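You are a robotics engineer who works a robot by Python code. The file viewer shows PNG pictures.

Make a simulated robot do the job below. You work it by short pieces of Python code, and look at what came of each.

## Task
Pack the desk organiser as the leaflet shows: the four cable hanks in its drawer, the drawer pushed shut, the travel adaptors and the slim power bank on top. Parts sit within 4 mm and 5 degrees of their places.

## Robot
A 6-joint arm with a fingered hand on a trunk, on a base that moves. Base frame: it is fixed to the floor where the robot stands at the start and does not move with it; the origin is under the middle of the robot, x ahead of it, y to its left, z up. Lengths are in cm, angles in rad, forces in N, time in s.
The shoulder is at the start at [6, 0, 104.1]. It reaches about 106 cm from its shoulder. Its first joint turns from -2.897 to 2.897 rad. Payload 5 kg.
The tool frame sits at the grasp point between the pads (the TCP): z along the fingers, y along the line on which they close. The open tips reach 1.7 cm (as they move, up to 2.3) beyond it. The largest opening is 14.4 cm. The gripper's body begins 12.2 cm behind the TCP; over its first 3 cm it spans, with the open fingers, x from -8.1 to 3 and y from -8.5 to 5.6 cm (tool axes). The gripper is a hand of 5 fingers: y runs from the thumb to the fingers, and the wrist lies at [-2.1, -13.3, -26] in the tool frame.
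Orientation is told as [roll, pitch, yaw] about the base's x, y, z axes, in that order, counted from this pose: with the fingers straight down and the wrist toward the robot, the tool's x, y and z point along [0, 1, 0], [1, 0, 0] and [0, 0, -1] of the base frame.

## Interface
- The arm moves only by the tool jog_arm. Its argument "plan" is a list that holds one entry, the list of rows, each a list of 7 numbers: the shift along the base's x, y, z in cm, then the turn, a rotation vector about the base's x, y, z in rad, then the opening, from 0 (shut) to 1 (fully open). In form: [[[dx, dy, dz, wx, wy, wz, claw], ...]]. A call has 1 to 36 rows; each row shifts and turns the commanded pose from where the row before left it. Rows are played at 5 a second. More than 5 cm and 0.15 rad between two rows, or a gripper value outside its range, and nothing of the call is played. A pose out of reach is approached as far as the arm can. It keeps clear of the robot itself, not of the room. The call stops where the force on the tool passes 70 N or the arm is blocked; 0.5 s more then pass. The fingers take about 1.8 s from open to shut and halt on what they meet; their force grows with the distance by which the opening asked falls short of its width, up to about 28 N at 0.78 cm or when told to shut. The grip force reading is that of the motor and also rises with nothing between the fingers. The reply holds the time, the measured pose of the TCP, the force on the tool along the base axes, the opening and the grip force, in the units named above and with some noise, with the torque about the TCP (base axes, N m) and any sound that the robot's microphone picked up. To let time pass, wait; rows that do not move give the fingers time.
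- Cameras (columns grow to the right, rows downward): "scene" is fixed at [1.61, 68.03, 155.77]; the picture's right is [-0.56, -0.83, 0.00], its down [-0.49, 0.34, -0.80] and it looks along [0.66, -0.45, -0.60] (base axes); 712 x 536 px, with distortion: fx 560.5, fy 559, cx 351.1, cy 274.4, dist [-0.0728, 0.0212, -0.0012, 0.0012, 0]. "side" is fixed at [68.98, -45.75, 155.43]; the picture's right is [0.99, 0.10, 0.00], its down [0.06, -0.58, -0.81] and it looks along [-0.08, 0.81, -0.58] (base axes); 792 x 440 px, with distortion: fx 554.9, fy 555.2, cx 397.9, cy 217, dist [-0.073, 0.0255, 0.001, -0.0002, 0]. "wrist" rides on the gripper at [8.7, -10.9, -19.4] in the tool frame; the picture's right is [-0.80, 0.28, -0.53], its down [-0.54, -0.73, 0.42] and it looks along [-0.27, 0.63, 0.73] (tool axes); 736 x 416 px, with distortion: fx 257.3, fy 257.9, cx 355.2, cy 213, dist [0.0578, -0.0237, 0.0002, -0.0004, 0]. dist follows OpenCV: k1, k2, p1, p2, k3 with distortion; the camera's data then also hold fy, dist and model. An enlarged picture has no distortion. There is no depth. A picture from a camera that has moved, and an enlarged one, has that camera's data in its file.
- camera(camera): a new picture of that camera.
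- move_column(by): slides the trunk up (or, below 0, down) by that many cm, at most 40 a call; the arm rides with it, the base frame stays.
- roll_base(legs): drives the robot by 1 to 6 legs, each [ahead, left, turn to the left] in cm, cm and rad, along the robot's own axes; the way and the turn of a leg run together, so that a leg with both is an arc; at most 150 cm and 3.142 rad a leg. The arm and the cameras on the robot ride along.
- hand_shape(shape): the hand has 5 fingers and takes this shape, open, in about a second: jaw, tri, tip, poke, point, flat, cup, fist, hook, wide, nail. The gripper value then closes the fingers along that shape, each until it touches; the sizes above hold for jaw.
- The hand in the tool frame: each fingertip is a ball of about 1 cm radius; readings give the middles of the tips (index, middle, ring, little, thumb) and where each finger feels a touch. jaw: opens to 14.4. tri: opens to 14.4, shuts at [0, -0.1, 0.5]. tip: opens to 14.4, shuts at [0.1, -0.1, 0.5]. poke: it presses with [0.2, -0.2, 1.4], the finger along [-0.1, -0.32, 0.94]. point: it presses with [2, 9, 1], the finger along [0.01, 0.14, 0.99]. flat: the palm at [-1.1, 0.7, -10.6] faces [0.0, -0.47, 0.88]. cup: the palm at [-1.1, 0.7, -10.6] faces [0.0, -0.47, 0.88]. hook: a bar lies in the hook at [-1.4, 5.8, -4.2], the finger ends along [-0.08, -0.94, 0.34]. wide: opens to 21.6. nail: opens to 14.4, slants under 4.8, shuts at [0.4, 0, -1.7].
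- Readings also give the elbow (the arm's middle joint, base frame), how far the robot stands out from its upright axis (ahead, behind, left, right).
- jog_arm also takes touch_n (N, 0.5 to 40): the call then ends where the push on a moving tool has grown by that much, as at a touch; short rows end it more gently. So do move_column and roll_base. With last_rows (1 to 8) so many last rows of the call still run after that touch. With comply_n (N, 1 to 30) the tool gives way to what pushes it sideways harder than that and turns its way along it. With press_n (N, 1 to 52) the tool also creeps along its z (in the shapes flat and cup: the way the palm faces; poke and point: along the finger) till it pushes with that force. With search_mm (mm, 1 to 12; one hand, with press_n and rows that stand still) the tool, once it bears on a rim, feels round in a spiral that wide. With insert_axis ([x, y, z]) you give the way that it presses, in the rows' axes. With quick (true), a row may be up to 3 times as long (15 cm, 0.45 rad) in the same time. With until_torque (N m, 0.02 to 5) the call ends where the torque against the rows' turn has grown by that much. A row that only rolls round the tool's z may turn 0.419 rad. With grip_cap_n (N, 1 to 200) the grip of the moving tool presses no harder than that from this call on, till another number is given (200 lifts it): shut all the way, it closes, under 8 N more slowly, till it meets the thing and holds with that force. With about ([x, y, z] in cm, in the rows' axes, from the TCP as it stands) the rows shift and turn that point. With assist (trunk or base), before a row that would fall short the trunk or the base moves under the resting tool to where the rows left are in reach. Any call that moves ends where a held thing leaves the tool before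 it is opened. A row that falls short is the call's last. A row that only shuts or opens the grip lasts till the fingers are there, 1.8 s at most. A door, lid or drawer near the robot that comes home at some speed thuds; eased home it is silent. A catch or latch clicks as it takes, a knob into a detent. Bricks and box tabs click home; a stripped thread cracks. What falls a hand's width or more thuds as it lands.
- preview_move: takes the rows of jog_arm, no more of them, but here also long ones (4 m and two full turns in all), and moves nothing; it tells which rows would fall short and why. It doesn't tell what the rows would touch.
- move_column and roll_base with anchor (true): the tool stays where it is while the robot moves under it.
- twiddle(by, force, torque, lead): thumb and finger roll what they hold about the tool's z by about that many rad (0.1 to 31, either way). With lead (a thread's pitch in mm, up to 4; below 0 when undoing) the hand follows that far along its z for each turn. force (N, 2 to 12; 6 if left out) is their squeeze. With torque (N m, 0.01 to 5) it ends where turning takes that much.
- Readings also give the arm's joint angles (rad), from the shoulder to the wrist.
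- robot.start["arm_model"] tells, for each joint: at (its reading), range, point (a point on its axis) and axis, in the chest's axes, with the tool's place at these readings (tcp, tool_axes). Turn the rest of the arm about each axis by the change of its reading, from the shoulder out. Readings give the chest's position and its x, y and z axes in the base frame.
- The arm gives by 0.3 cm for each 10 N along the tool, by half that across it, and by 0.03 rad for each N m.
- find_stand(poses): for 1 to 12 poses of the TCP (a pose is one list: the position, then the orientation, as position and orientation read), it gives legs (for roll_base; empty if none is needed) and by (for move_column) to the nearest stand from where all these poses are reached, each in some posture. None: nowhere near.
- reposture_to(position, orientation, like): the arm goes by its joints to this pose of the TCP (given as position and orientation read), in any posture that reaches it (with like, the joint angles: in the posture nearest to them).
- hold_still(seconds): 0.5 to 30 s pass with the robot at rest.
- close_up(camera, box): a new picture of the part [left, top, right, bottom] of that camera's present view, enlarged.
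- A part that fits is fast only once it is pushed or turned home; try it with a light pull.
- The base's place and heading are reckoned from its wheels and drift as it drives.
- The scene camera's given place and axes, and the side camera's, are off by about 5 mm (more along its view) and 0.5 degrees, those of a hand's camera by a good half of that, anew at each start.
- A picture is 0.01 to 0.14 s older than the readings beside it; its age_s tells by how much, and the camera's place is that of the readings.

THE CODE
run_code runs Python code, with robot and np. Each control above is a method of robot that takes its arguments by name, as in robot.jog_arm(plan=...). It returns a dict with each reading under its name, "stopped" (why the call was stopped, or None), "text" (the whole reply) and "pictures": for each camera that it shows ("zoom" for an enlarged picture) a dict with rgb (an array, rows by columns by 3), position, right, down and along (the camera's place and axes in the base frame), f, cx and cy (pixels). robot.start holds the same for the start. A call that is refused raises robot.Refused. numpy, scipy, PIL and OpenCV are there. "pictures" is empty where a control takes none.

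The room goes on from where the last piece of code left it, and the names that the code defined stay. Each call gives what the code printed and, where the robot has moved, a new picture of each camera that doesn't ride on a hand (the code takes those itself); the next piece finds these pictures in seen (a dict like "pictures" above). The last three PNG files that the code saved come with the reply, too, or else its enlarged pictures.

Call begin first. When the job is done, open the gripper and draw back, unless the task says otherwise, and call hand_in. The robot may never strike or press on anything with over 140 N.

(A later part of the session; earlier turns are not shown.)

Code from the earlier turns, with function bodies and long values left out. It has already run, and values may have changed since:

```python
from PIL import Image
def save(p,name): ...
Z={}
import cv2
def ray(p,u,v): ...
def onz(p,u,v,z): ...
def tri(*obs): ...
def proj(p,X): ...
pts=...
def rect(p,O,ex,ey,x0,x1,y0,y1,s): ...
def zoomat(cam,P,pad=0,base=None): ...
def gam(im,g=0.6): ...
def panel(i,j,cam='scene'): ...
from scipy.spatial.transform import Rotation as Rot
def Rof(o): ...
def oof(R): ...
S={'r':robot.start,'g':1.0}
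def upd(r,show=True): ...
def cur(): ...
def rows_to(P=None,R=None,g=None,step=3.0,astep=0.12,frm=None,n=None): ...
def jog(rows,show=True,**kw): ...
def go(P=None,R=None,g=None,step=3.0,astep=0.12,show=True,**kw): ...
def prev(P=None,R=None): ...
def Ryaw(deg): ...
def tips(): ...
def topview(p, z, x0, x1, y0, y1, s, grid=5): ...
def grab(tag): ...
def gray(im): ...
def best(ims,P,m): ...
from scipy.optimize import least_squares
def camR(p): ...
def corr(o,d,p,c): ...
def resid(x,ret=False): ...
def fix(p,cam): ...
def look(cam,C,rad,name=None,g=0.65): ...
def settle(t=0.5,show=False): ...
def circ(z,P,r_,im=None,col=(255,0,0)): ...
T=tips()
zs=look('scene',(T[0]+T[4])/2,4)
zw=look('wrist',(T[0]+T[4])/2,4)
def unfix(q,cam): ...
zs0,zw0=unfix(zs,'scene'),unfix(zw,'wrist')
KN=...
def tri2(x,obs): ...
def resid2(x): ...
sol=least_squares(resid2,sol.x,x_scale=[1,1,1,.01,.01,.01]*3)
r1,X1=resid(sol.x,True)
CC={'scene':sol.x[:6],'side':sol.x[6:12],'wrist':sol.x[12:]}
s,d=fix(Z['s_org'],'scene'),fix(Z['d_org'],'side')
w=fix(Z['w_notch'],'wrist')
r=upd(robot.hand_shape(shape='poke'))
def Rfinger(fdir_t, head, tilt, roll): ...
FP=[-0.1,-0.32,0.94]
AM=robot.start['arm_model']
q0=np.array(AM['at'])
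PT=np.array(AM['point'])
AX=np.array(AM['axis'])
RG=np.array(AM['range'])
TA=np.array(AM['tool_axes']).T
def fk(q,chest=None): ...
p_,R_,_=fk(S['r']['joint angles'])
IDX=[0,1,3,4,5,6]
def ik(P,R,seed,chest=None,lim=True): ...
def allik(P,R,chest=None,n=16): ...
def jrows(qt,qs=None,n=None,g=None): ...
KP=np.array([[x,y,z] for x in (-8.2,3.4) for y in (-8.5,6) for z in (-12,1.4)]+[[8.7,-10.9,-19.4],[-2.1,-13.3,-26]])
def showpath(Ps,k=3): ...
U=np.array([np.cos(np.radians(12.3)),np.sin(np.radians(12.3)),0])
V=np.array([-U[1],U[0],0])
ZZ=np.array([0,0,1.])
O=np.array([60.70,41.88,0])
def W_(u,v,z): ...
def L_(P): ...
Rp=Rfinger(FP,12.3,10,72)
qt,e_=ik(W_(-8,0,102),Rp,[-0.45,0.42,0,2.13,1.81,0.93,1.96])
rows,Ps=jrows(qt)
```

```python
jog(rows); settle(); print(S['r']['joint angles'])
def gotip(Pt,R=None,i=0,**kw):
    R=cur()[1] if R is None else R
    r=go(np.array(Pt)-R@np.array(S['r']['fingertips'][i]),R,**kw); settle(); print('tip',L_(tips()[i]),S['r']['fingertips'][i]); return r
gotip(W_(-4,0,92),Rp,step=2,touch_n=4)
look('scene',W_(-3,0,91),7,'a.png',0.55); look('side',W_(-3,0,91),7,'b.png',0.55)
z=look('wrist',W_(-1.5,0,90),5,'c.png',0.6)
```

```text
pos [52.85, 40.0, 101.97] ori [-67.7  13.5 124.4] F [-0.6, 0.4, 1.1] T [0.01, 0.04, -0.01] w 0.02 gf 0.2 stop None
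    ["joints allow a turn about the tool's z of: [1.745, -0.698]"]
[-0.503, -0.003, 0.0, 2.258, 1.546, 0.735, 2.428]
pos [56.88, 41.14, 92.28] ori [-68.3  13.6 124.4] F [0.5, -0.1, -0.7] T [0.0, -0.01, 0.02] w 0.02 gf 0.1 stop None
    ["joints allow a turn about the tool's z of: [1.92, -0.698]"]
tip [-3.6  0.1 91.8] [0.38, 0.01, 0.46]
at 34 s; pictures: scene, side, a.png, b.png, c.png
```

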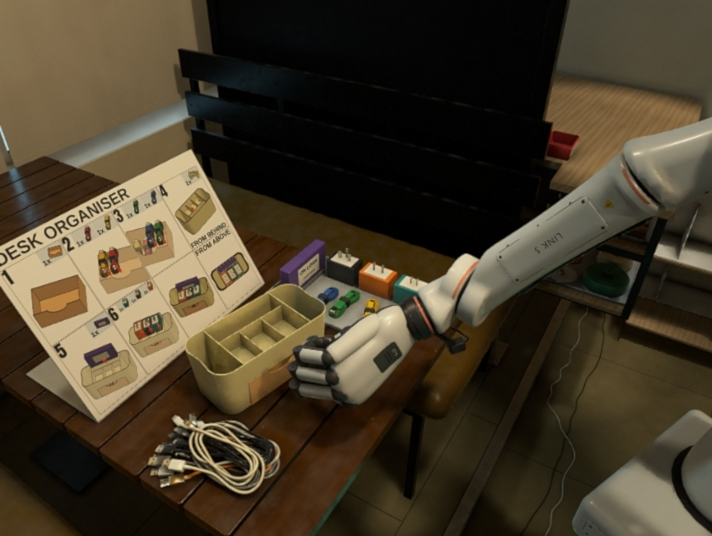

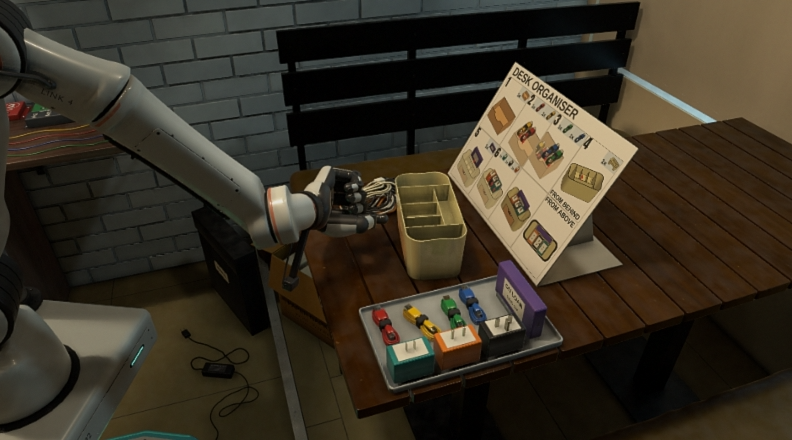

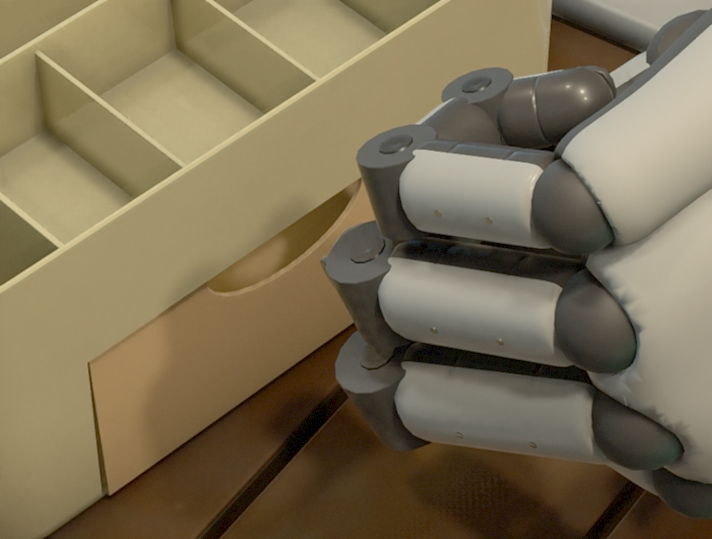

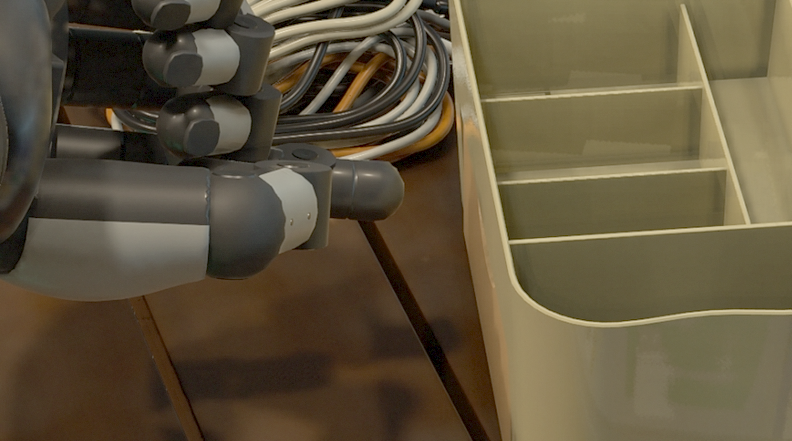

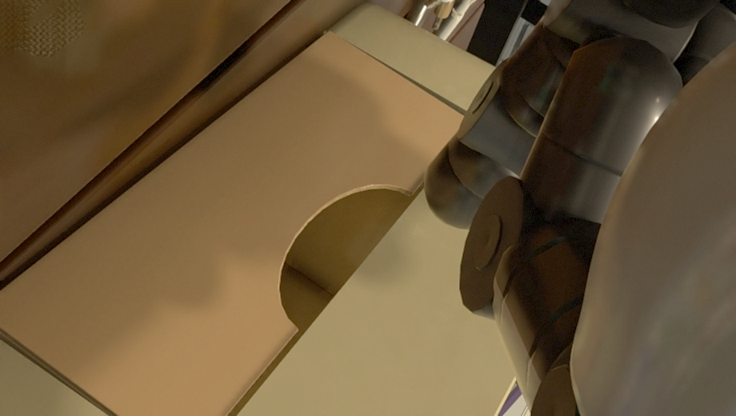

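```python
def frontview(z,u,s=80,v0=7,v1=-7,z1=92,z0=84):
    im=gam(rect(z,W_(u,v0,z1),-V,-ZZ,0,v0-v1,0,z1-z0,s),0.6).copy()
    for k in range(0,int(z1-z0)+1): cv2.line(im,(0,s*k),(im.shape[1],s*k),(255,0,0),1); cv2.putText(im,'%g'%(z1-k),(2,s*k-2),0,0.45,(255,255,255),1)
    for k in range(0,int(v0-v1)+1): cv2.line(im,(s*k,0),(s*k,im.shape[0]),(255,0,0),1); cv2.putText(im,'%g'%(v0-k),(s*k+2,12),0,0.45,(255,255,255),1)
    return im
Image.fromarray(frontview(z,0)).save('a.png'); print(L_(z['position']))
Image.fromarray(circ(z,tips()[0],1.0)).save('b.png')
zs=look('side',tips()[0],3); Image.fromarray(circ(zs,tips()[0],1.0)).save('c.png')
```

```text
[-19.93 -18.19  93.77]
at 34 s; pictures: a.png, b.png, c.png
```

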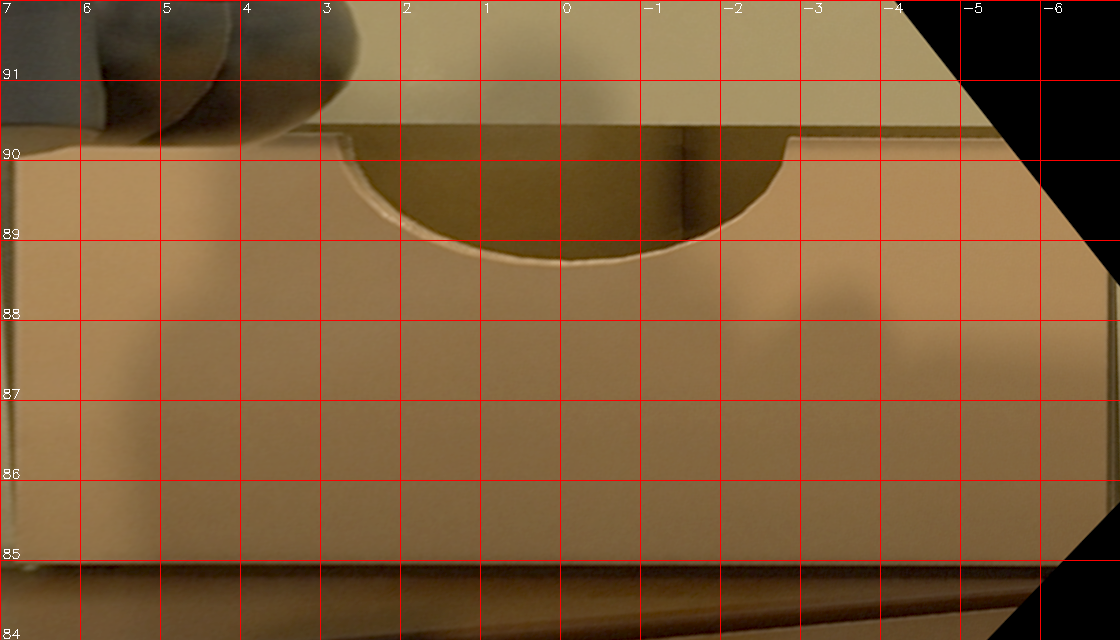

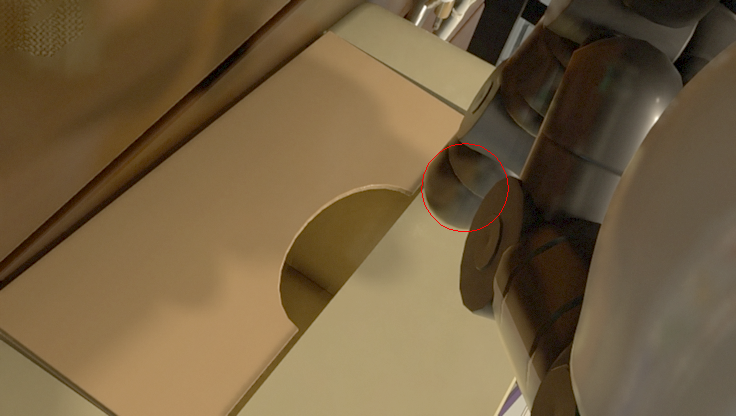

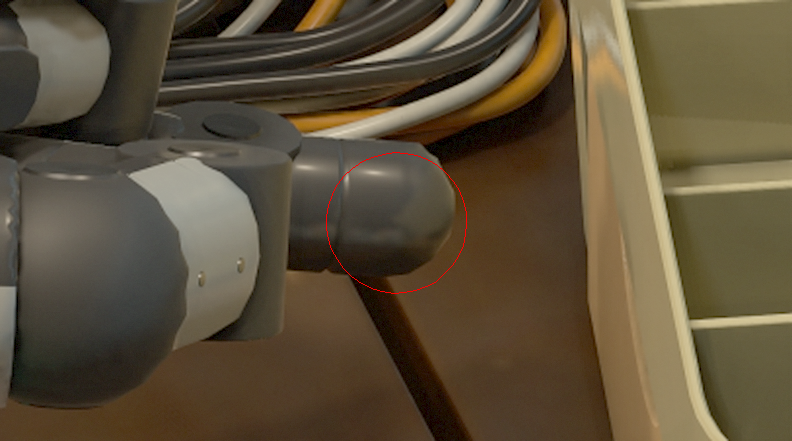

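```python
def mv(du=0,dv=0,dz=0,n=1,g=None,t=0.5,**kw):
    d_=(du*U+dv*V+dz*ZZ)/n; g=S['g'] if g is None else g
    r=jog([[*map(float,d_),0,0,0,g]]*n,show=False,**kw); st=r['stopped']; extra=[l for l in r['text'].split('\n') if 'sound' in l or 'heard' in l]
    r=settle(t); F=np.array(r['ft_force'])
    ex_={k:v for k,v in r.items() if 'touch' in k or 'sound' in k}
    print('tip',L_(tips()[0]),'F(u,v,z)',np.round([F@U,F@V,F[2]],2),'ft',r['fingertips'][0],st or '',ex_ or '',extra or '')
    return r
gotip(W_(-2.0,0,89.6),Rp,step=1,touch_n=3)
gotip(W_(-1.3,0,89.57),Rp,step=1,touch_n=3)
z=look('wrist',W_(-0.5,0,89.6),3.5); Image.fromarray(circ(z,tips()[0],1.0)).save('a.png')
Image.fromarray(frontview(z,0)).save('b.png')
REF=look('side',W_(5,-6,95),6,'c.png')
print(S['r']['text'])
```

```text
pos [58.34, 41.24, 90.11] ori [-68.3  13.6 124.4] F [-0.1, -0.7, -0.8] T [0.02, 0.0, 0.03] w 0.02 gf 0.0 stop None
    ["joints allow a turn about the tool's z of: [1.92, -0.698]"]
tip [-2.15 -0.1  89.62] [0.38, 0.01, 0.46]
pos [59.02, 41.38, 90.12] ori [-68.5  13.  124.3] F [-0.3, 0.2, -0.7] T [0.03, -0.01, 0.02] w 0.02 gf 0.1 stop None
    ["joints allow a turn about the tool's z of: [1.92, -0.873]"]
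tip [-1.47 -0.14 89.62] [0.38, 0.01, 0.46]
clock: 37.0
position: [58.99, 41.36, 90.13]
orientation: [-1.196, 0.227, 2.169]
ft_force: [0.4, 0.0, -0.2]
mean force: [0.04, 0.1, -0.24]
wrist_torque: [0.01, 0.0, -0.02]
width: 0.02
grip_force: 0.0
shape: poke
fingertips: [[0.38, 0.01, 0.46], [-1.28, -0.45, -6.69], [-3.52, -1.02, -7.85], [-5.26, -1.13, -8.86], [0.81, -0.47, -5.82]]
joint angles: [-0.457, 0.384, 0.0, 2.133, 1.782, 0.881, 1.998]
elbow: [21.35, 7.62, 135.35]
trunk travel left (down, up): [-45.0, 14.0]
robot x, y, heading: [0.06, 0.18, -0.004]
stands out: [60.7, 31.9, 45.8, 31.9]
chest position: [0.14, 0.07, 104.13]
chest axes: [[1.0, 0.0, -0.0008], [0.0, 1.0, -0.0012], [0.0008, 0.0012, 1.0]]
at 37 s; pictures: scene, side, a.png, b.png, c.png
```

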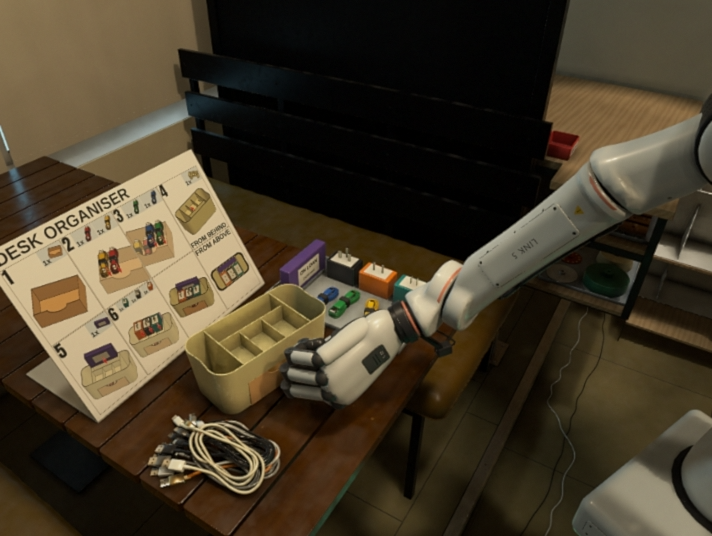

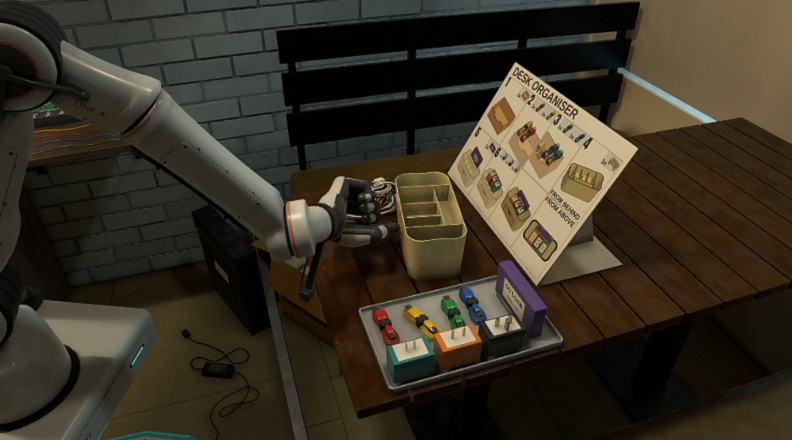

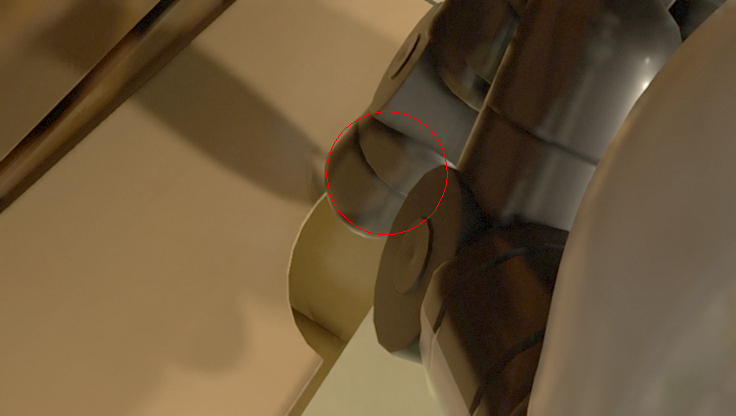

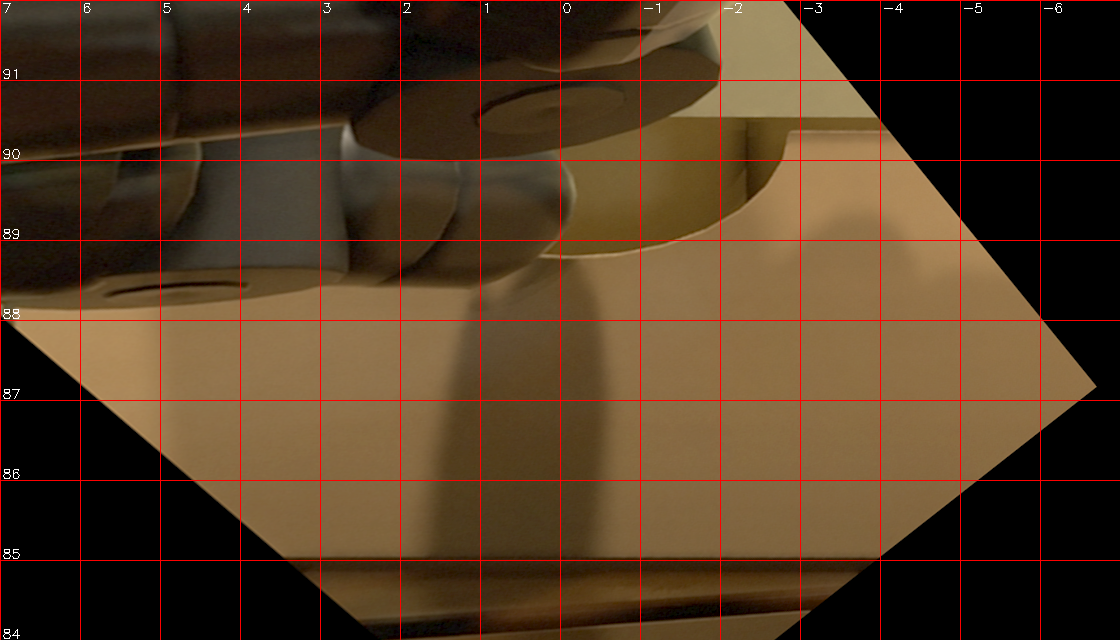

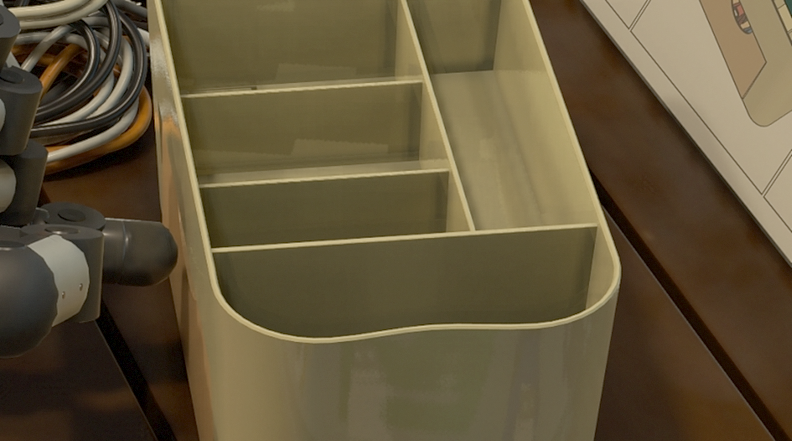

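```python
def shift(ref,P,h=1.5,cam='side',C=None,rad=6,a=None,b=None):
    a=U if a is None else a; b=V if b is None else b
    z=look(cam,W_(5,-6,95) if C is None else C,rad); out=[]
    for Q in P:
        T_=gray(rect(ref,Q,a,b,-h,h,-h,h,40)); m=1.0
        I=gray(rect(z,Q,a,b,-h-m,h+m,-h-m,h+m,40)); c=cv2.matchTemplate(I,T_,cv2.TM_CCOEFF_NORMED); _,mx,_,(i,j)=cv2.minMaxLoc(c)
        out.append((round(i/40-m,2),round(j/40-m,2),round(mx,2)))
    return out
ORGP=[np.array([72.44,37.38,94.97]),np.array([61.99,35.18,94.93])]
def orgshift(): return shift(REF,ORGP,0.9)
for k in range(4):
    r=mv(0.2,0.03,0,t=1.0); print(r['mean force'],orgshift())
    if np.linalg.norm(r['mean force'])>1.5: break
print(r['text'])
z=look('wrist',W_(-0.5,0,89.6),3.5); Image.fromarray(circ(z,tips()[0],1.0)).save('a.png')
look('side',W_(-1,0,90),3,'b.png')
```

```text
tip [-1.16 -0.23 89.55] F(u,v,z) [-0.06  1.14  0.4 ] ft [0.38, 0.01, 0.46]   
[0.18, -0.15, 0.03] [(0.0, 0.0, 1.0), (0.0, 0.0, 0.97)]
tip [-1.040e+00 -7.000e-02  8.957e+01] F(u,v,z) [-0.55 -0.19  0.2 ] ft [0.38, 0.01, 0.46]   
[-0.3, 0.28, -0.03] [(0.0, 0.0, 1.0), (0.0, 0.0, 0.96)]
tip [-9.500e-01  3.000e-02  8.966e+01] F(u,v,z) [-0.49  0.11  1.3 ] ft [0.38, 0.01, 0.46]   
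[-0.09, -0.1, -0.08] [(0.0, 0.0, 1.0), (0.0, 0.0, 0.95)]
tip [-5.400e-01  5.000e-02  8.953e+01] F(u,v,z) [ 0.48 -0.62  0.  ] ft [0.38, 0.01, 0.46]   
[-0.51, 0.23, 0.15] [(0.02, 0.0, 1.0), (0.02, 0.02, 0.94)]
clock: 43.4
position: [59.86, 41.74, 90.04]
orientation: [-1.196, 0.227, 2.169]
ft_force: [0.6, -0.5, 0.0]
mean force: [-0.51, 0.23, 0.15]
wrist_torque: [-0.02, -0.01, -0.01]
width: 0.02
grip_force: 0.1
shape: poke
fingertips: [[0.38, 0.01, 0.46], [-1.28, -0.45, -6.69], [-3.52, -1.02, -7.85], [-5.26, -1.13, -8.86], [0.81, -0.47, -5.82]]
joint angles: [-0.459, 0.401, 0.0, 2.108, 1.775, 0.878, 2.011]
elbow: [21.56, 7.82, 135.14]
trunk travel left (down, up): [-45.0, 14.0]
robot x, y, heading: [0.06, 0.18, -0.004]
stands out: [61.4, 31.9, 46.2, 31.9]
chest position: [0.14, 0.07, 104.13]
chest axes: [[1.0, 0.0, -0.0009], [0.0, 1.0, -0.0012], [0.0009, 0.0012, 1.0]]
at 43 s; pictures: scene, side, a.png, b.png
```

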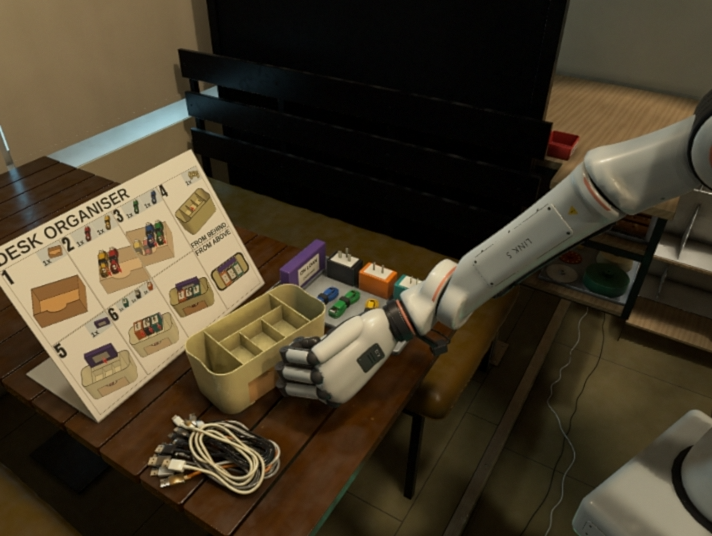

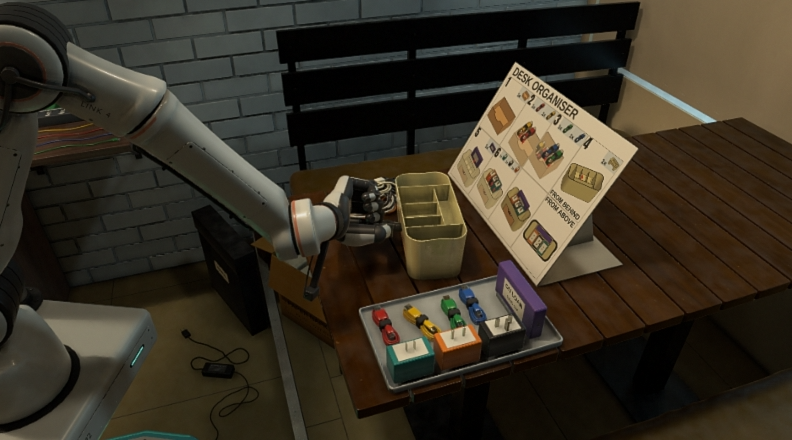

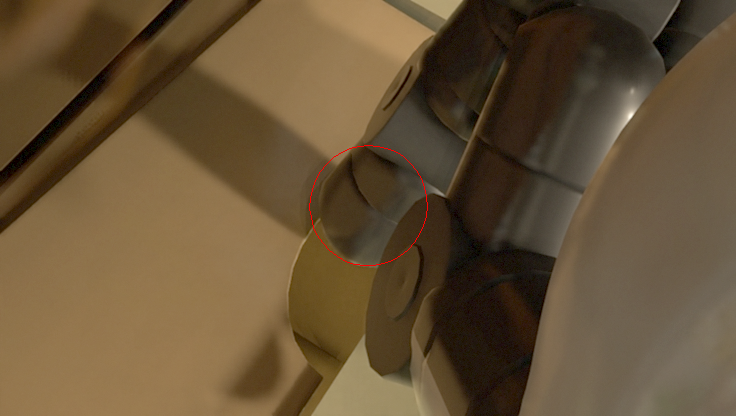

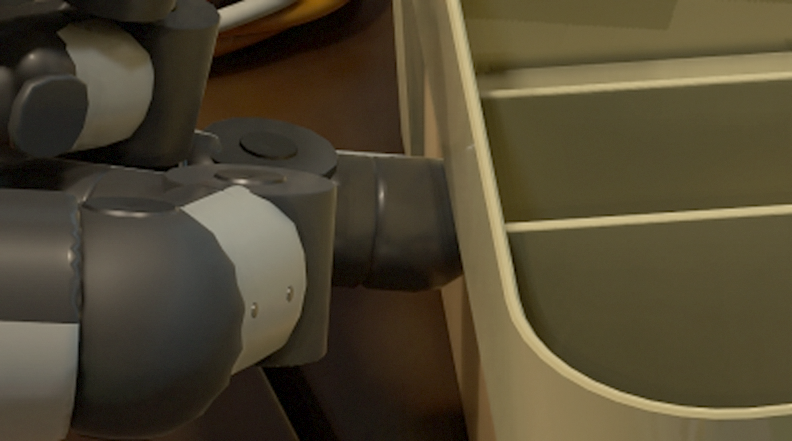

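```python
np.set_printoptions(suppress=True)
def mv(du=0,dv=0,dz=0,n=1,g=None,t=0.8,**kw):
    d_=(du*U+dv*V+dz*ZZ)/n; g=S['g'] if g is None else g
    r=jog([[*map(float,d_),0,0,0,g]]*n,show=False,**kw); st=r['stopped']; extra=[l for l in r['text'].split('\n') if 'sound' in l or 'heard' in l]
    r=settle(t); F=np.array(r['mean force'])
    ex_={k:v for k,v in r.items() if 'touch' in k or 'sound' in k}
    print('tip',L_(tips()[0]),'F(u,v,z)',np.round([F@U,F@V,F[2]],2),'ft',r['fingertips'][0],st or '',ex_ or '',extra or '')
    return r
for k in range(4):
    r=mv(0,0,-0.12); print(orgshift())
    if r['mean force'][2]>3: break
z=look('wrist',W_(-0.5,0,89.6),3.5); Image.fromarray(circ(z,tips()[0],1.0)).save('a.png')
look('side',W_(-1,0,90),3,'b.png')
```

```text
tip [-0.68  0.16 89.52] F(u,v,z) [-0.17 -0.17  0.06] ft [0.29, 0.04, 0.41]  {'touch': [[0.36, 0.28, 1.55], None, None, None, None]} 
[(0.05, 0.0, 0.99), (0.07, 0.05, 0.93)]
tip [-0.7   0.08 89.22] F(u,v,z) [ 0.11 -0.18 -0.17] ft [0.4, -0.08, 0.41]   
[(0.07, 0.0, 0.99), (0.07, 0.05, 0.94)]
tip [-0.61  0.14 89.18] F(u,v,z) [-0.39 -0.23  0.31] ft [0.41, -0.03, 0.43]   
[(0.07, 0.0, 0.99), (0.07, 0.05, 0.94)]
tip [-0.61  0.28 89.23] F(u,v,z) [-0.15 -0.13  0.18] ft [0.25, 0.15, 0.41]  {'touch': [[0.25, -0.18, 1.32], None, None, None, None]} 
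[(0.07, 0.0, 0.98), (0.1, 0.07, 0.94)]
at 49 s; pictures: scene, side, a.png, b.png
```

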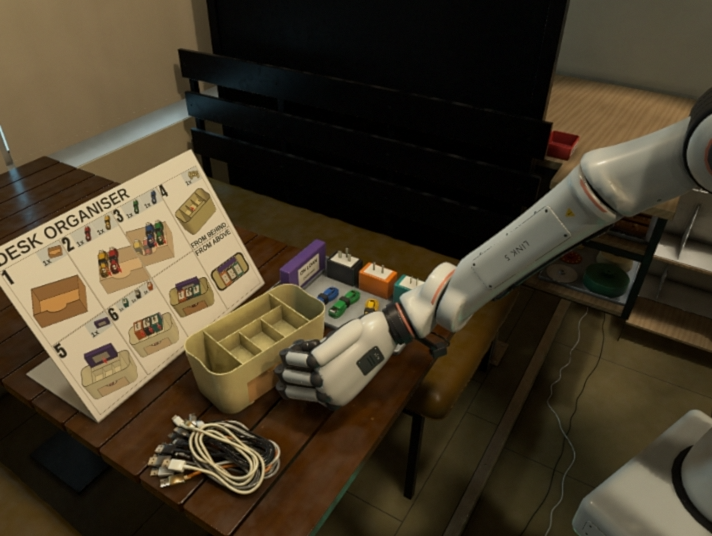

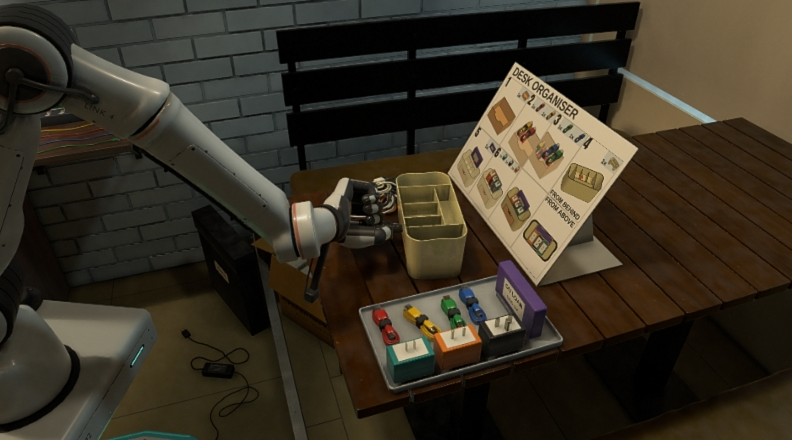

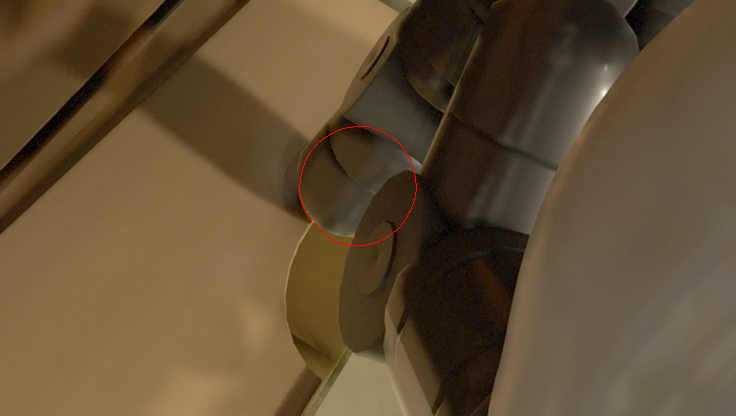

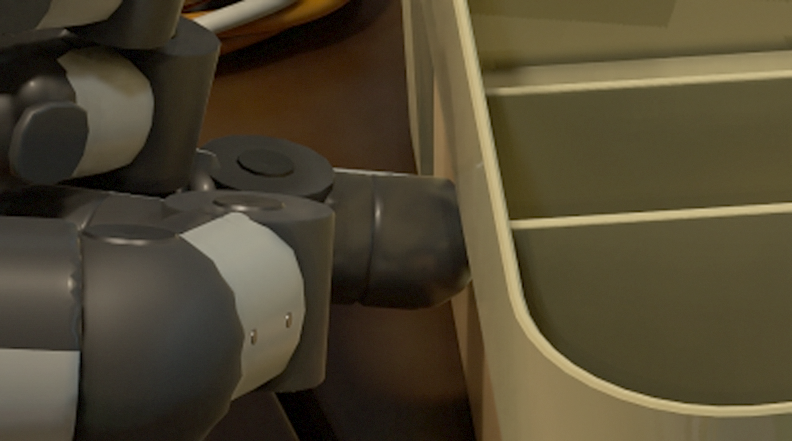

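```python
def touches(n=6):
    out=[]
    for k in range(n):
        r=settle(0.5); t=r.get('touch')
        if t and t[0] is not None:
            p,R=cur(); d_=R@(np.array(t[0])-np.array(r['fingertips'][0])); out.append([d_@U,d_@V,d_[2]])
            print('rel',np.round(out[-1],2),'abs',L_(p+R@np.array(t[0])),'tip',L_(tips()[0]),r['mean force'])
        else: print('none',L_(tips()[0]),r['mean force'])
    return out
touches(); print(S['r']['text'])
Image.fromarray(frontview(look('wrist',W_(-0.5,0,89.0),5),0.08)).save('a.png')
```

```text
rel [ 0.93 -0.11 -0.18] abs [ 0.35  0.05 89.04] tip [-0.58  0.17 89.23] [-0.35, 0.22, -0.07]
rel [ 0.83  0.2  -0.1 ] abs [ 0.33  0.49 89.03] tip [-0.5   0.29 89.13] [-0.22, -0.25, 0.31]
none [-0.51  0.62 89.16] [-0.34, -0.21, 0.3]
rel [ 0.87 -0.05 -0.13] abs [ 0.36  0.2  88.98] tip [-0.51  0.25 89.11] [-0.29, 0.25, 0.24]
rel [ 0.95 -0.1  -0.23] abs [ 0.4  -0.08 88.93] tip [-0.54  0.02 89.16] [-0.6, -0.12, 0.25]
rel [ 0.9  -0.02 -0.12] abs [ 0.37  0.27 89.05] tip [-0.53  0.29 89.17] [-0.59, -0.25, 0.0]
clock: 52.1
position: [59.85, 41.8, 89.65]
orientation: [-1.196, 0.227, 2.169]
ft_force: [-0.9, -0.6, 0.5]
mean force: [-0.59, -0.25, 0.0]
wrist_torque: [-0.02, 0.0, 0.02]
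width: 0.02
grip_force: 0.1
shape: poke
fingertips: [[0.29, 0.16, 0.51], [-1.28, -0.45, -6.69], [-3.52, -1.02, -7.85], [-5.26, -1.13, -8.86], [0.81, -0.47, -5.82]]
touch: [[0.17, -0.16, 1.35], -, -, -, -]
joint angles: [-0.461, 0.414, 0.0, 2.107, 1.787, 0.881, 1.993]
elbow: [21.87, 7.53, 134.94]
trunk travel left (down, up): [-45.0, 14.0]
robot x, y, heading: [0.06, 0.18, -0.004]
stands out: [61.3, 31.9, 46.2, 31.9]
chest position: [0.14, 0.07, 104.13]
chest axes: [[1.0, 0.0, -0.0009], [0.0, 1.0, -0.0012], [0.0009, 0.0012, 1.0]]
at 52 s; pictures: scene, side, a.png
```

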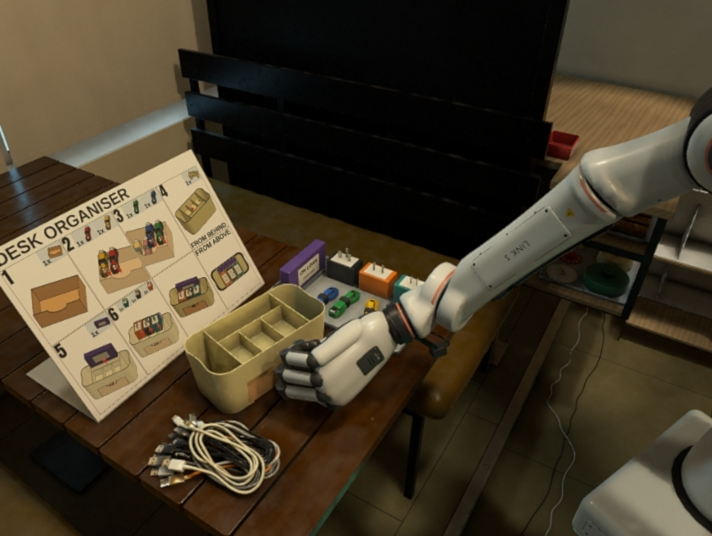

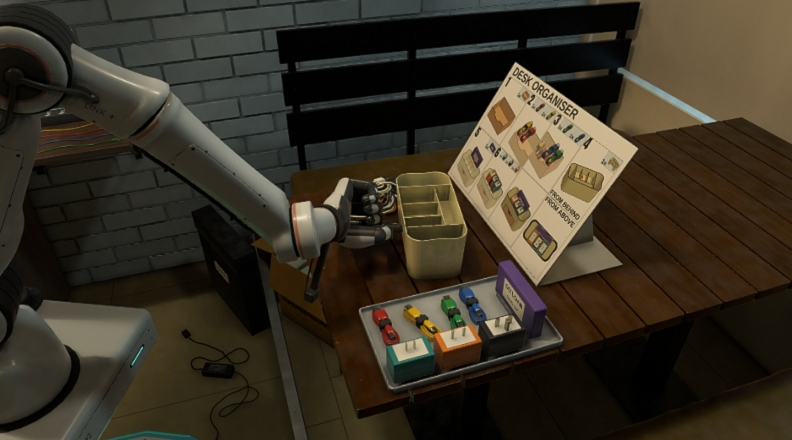

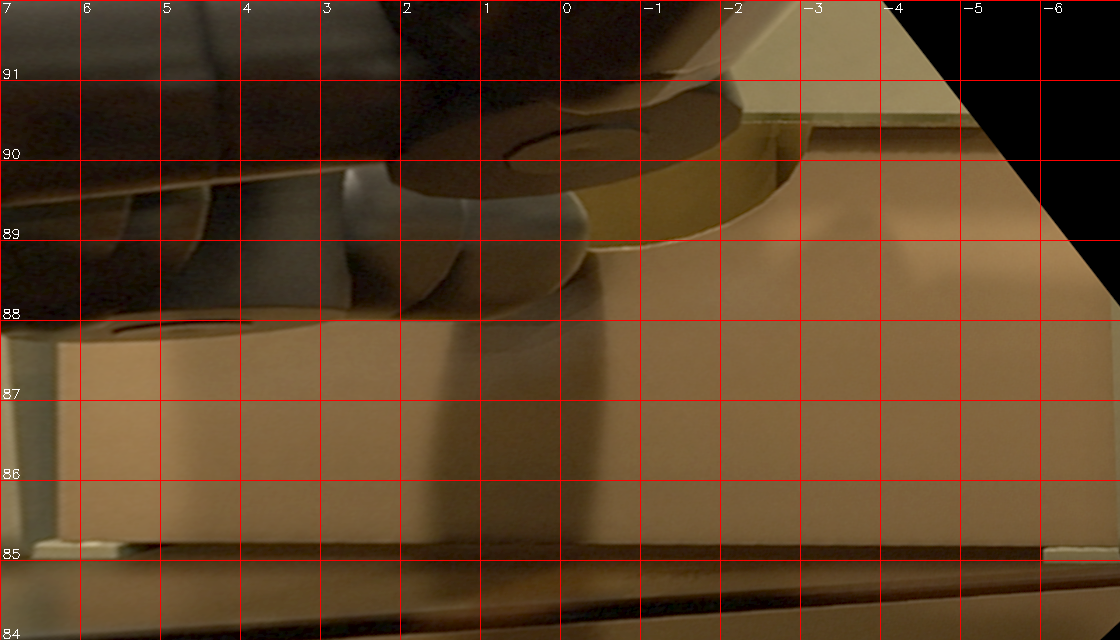

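```python
def tinfo(r=None):
    r=r or S['r']; t=r.get('touch')
    if t and t[0] is not None:
        p,R=cur(); d_=R@(np.array(t[0])-np.array(r['fingertips'][0])); return 'TOUCH rel',np.round([d_@U,d_@V,d_[2]],2),'abs',L_(p+R@np.array(t[0]))
    return None
mv(-0.3,-0.1,0); mv(0,0,0.6)
for k in range(6):
    r=mv(0.15,0,0); print(tinfo(),orgshift())
    if tinfo(): break
touches(3)
Image.fromarray(frontview(look('wrist',W_(-0.5,0,89.0),5),0.4)).save('a.png')
```

```text
tip [-0.97  0.17 89.08] F(u,v,z) [-0.05  0.05 -0.21] ft [0.31, 0.15, 0.39]   
tip [-1.03  0.19 89.84] F(u,v,z) [0.01 0.2  0.03] ft [0.31, 0.15, 0.39]   
tip [-0.97  0.19 89.79] F(u,v,z) [-0.35 -0.02  0.29] ft [0.31, 0.15, 0.39]   
None [(0.1, 0.0, 0.98), (0.1, 0.07, 0.95)]
tip [-0.73  0.42 89.66] F(u,v,z) [-0.32 -0.22 -0.17] ft [0.38, 0.42, 0.56]   
None [(0.1, 0.0, 0.98), (0.1, 0.07, 0.95)]
tip [-0.44  0.03 89.86] F(u,v,z) [-0.29 -0.29 -0.77] ft [0.3, -0.11, 0.38]  {'touch': [[-0.42, -0.48, 0.5], None, None, None, None]} 
('TOUCH rel', array([ 0.43, -0.06,  0.69]), 'abs', array([-0.01, -0.04, 90.55])) [(0.25, -0.03, 0.97), (0.27, 0.07, 0.95)]
none [-0.51  0.52 89.72] [0.17, -0.32, -0.33]
rel [0.55 0.12 0.83] abs [ 0.12  0.05 90.58] tip [-0.43 -0.07 89.75] [-0.16, 0.49, -0.37]
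rel [0.54 0.06 0.89] abs [ 0.12 -0.02 90.64] tip [-0.43 -0.08 89.75] [-0.42, 0.0, -0.38]
at 61 s; pictures: scene, side, a.png
```

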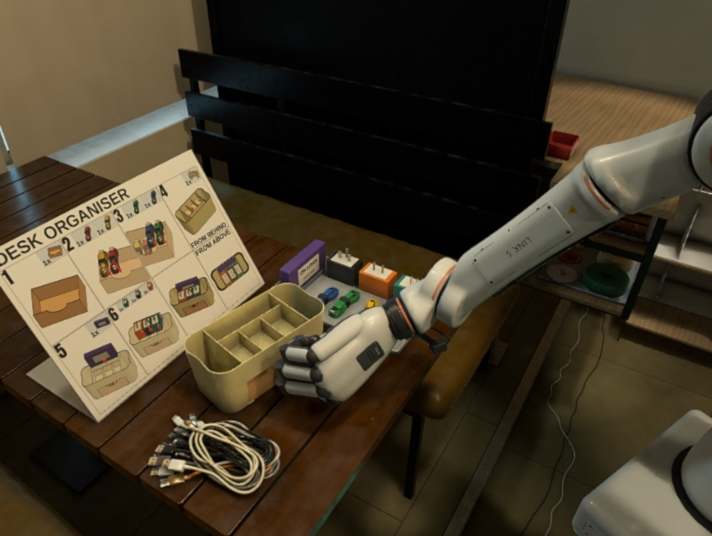

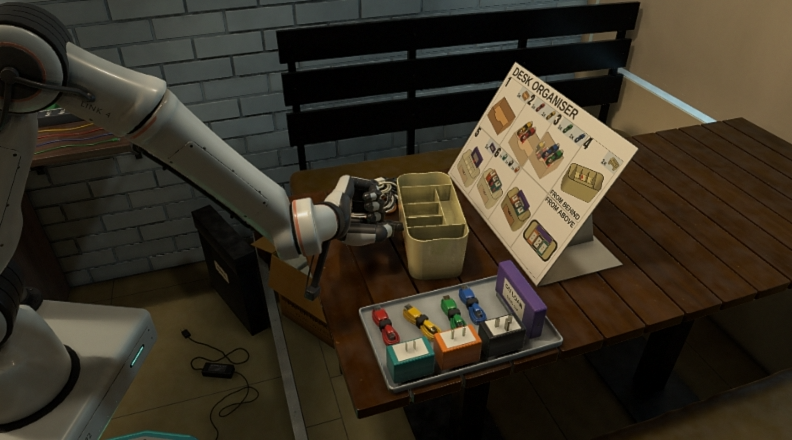

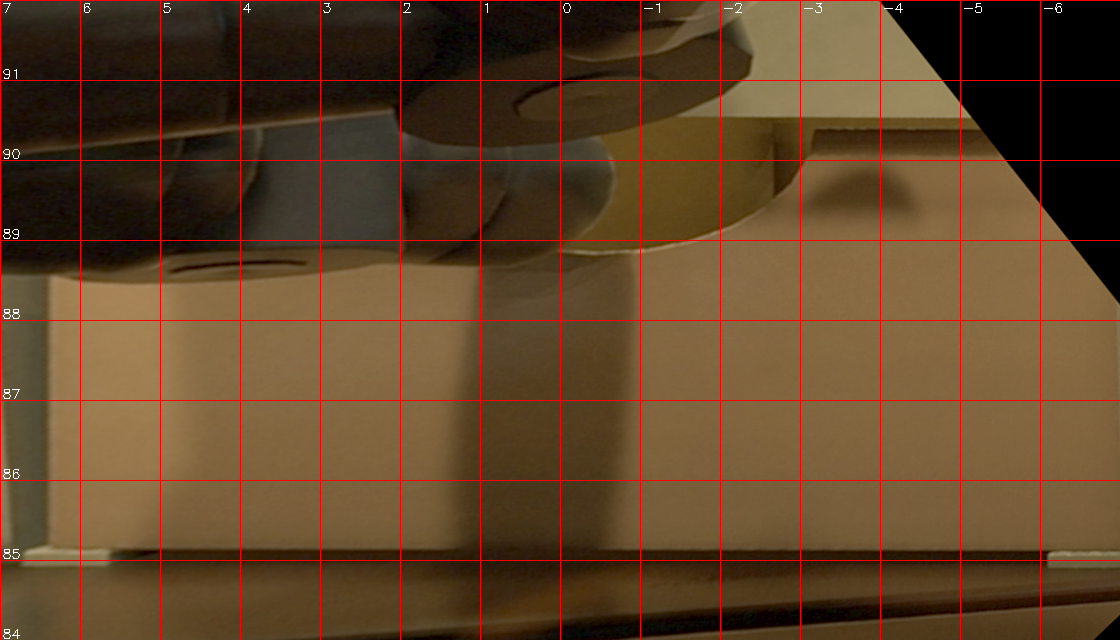

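```python
mv(-0.1,-0.3,-0.22)
for k in range(6):
    r=mv(0.12,0,0); o=orgshift(); print(tinfo(),o)
    if tinfo() or o[0][0]>0.3: break
touches(5)
Image.fromarray(frontview(look('wrist',W_(-0.5,0,89.0),5),0.65)).save('a.png')
```

```text
tip [-0.61 -0.48 89.54] F(u,v,z) [ 0.06  0.29 -0.11] ft [0.27, -0.05, 0.42]   
tip [-0.55 -0.27 89.52] F(u,v,z) [ 0.25 -0.24  0.13] ft [0.27, -0.05, 0.42]   
None [(0.35, -0.03, 0.96), (0.38, -0.03, 0.95)]
none [-0.55 -0.27 89.52] [0.04, -0.11, -0.18]
none [-0.55 -0.27 89.52] [-0.21, 0.36, -0.24]
none [-0.55 -0.27 89.52] [0.21, -0.26, -0.04]
none [-0.55 -0.27 89.52] [0.2, -0.11, 0.18]
none [-0.55 -0.27 89.52] [0.29, -0.37, 0.1]
at 66 s; pictures: scene, side, a.png
```

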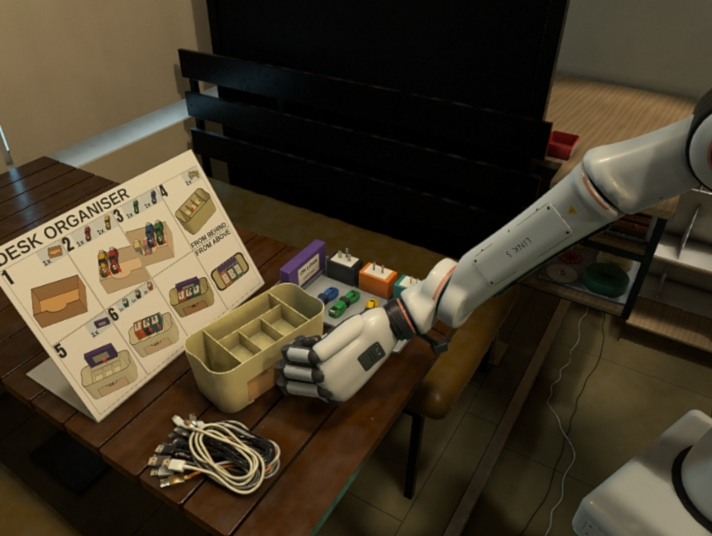

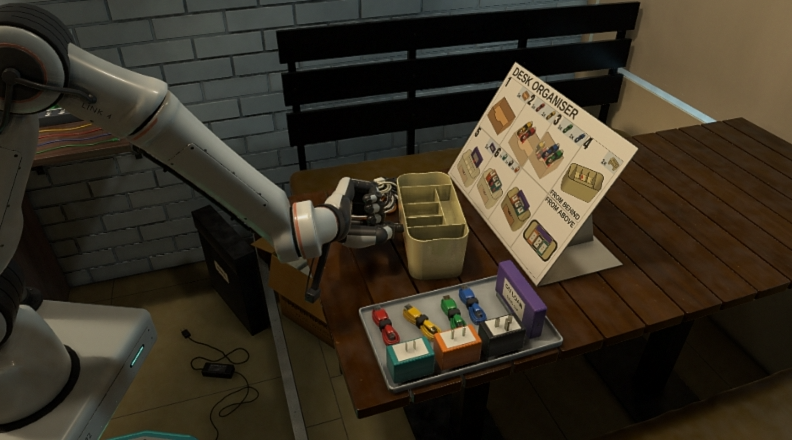

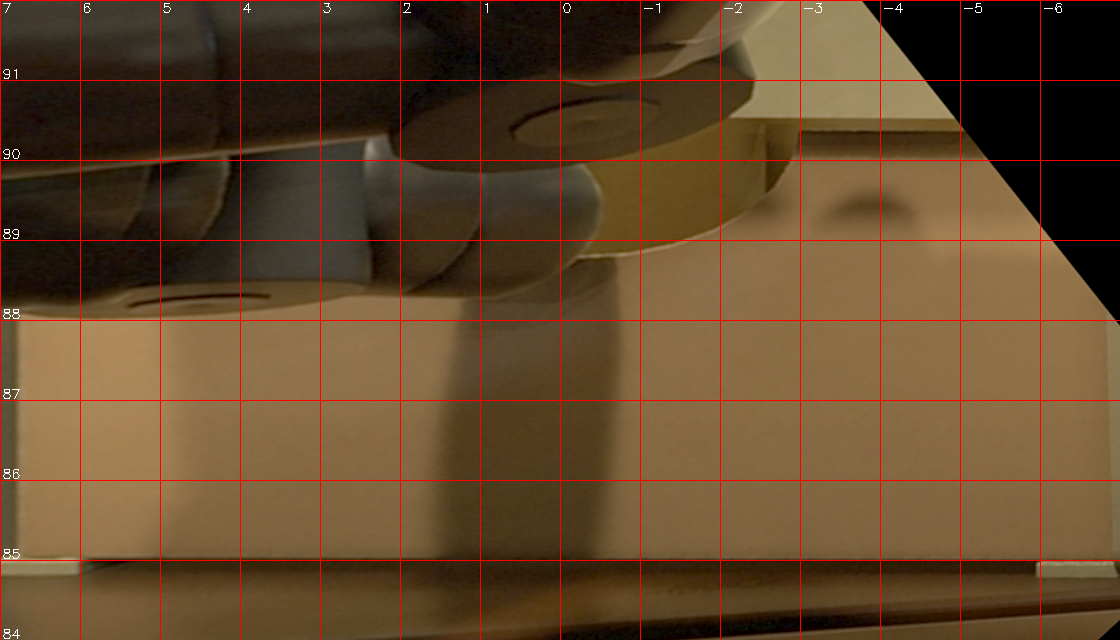

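```python
for k in range(6):
    r=mv(0.12,0,0); o=orgshift(); print(tinfo(),o)
    if tinfo() or o[0][0]>0.42: break
touches(5); print(orgshift())
Image.fromarray(frontview(look('wrist',W_(0,0,89.0),5),0.8)).save('a.png')
```

```text
tip [-0.26 -0.31 89.56] F(u,v,z) [ 0.21 -0.3   0.08] ft [0.27, -0.05, 0.42]   
None [(0.35, -0.03, 0.96), (0.38, -0.03, 0.96)]
tip [-0.26 -0.43 89.72] F(u,v,z) [-0.77  0.04 -0.01] ft [0.25, -0.13, 0.39]   
None [(0.48, -0.03, 0.97), (0.48, -0.03, 0.96)]
rel [ 0.94  0.62 -0.62] abs [ 0.59  0.34 88.97] tip [-0.35 -0.28 89.59] [0.15, -0.32, 0.16]
rel [ 1.01  0.61 -0.59] abs [ 0.66  0.32 89.05] tip [-0.35 -0.29 89.64] [-0.21, -0.3, 0.09]
none [-0.36 -0.18 89.59] [-0.04, -0.03, 0.06]
none [-0.36 -0.18 89.59] [0.38, -0.17, -0.29]
none [-0.36 -0.18 89.59] [-0.35, -0.18, 0.25]
[(0.5, -0.03, 0.97), (0.52, 0.0, 0.95)]
at 71 s; pictures: scene, side, a.png
```

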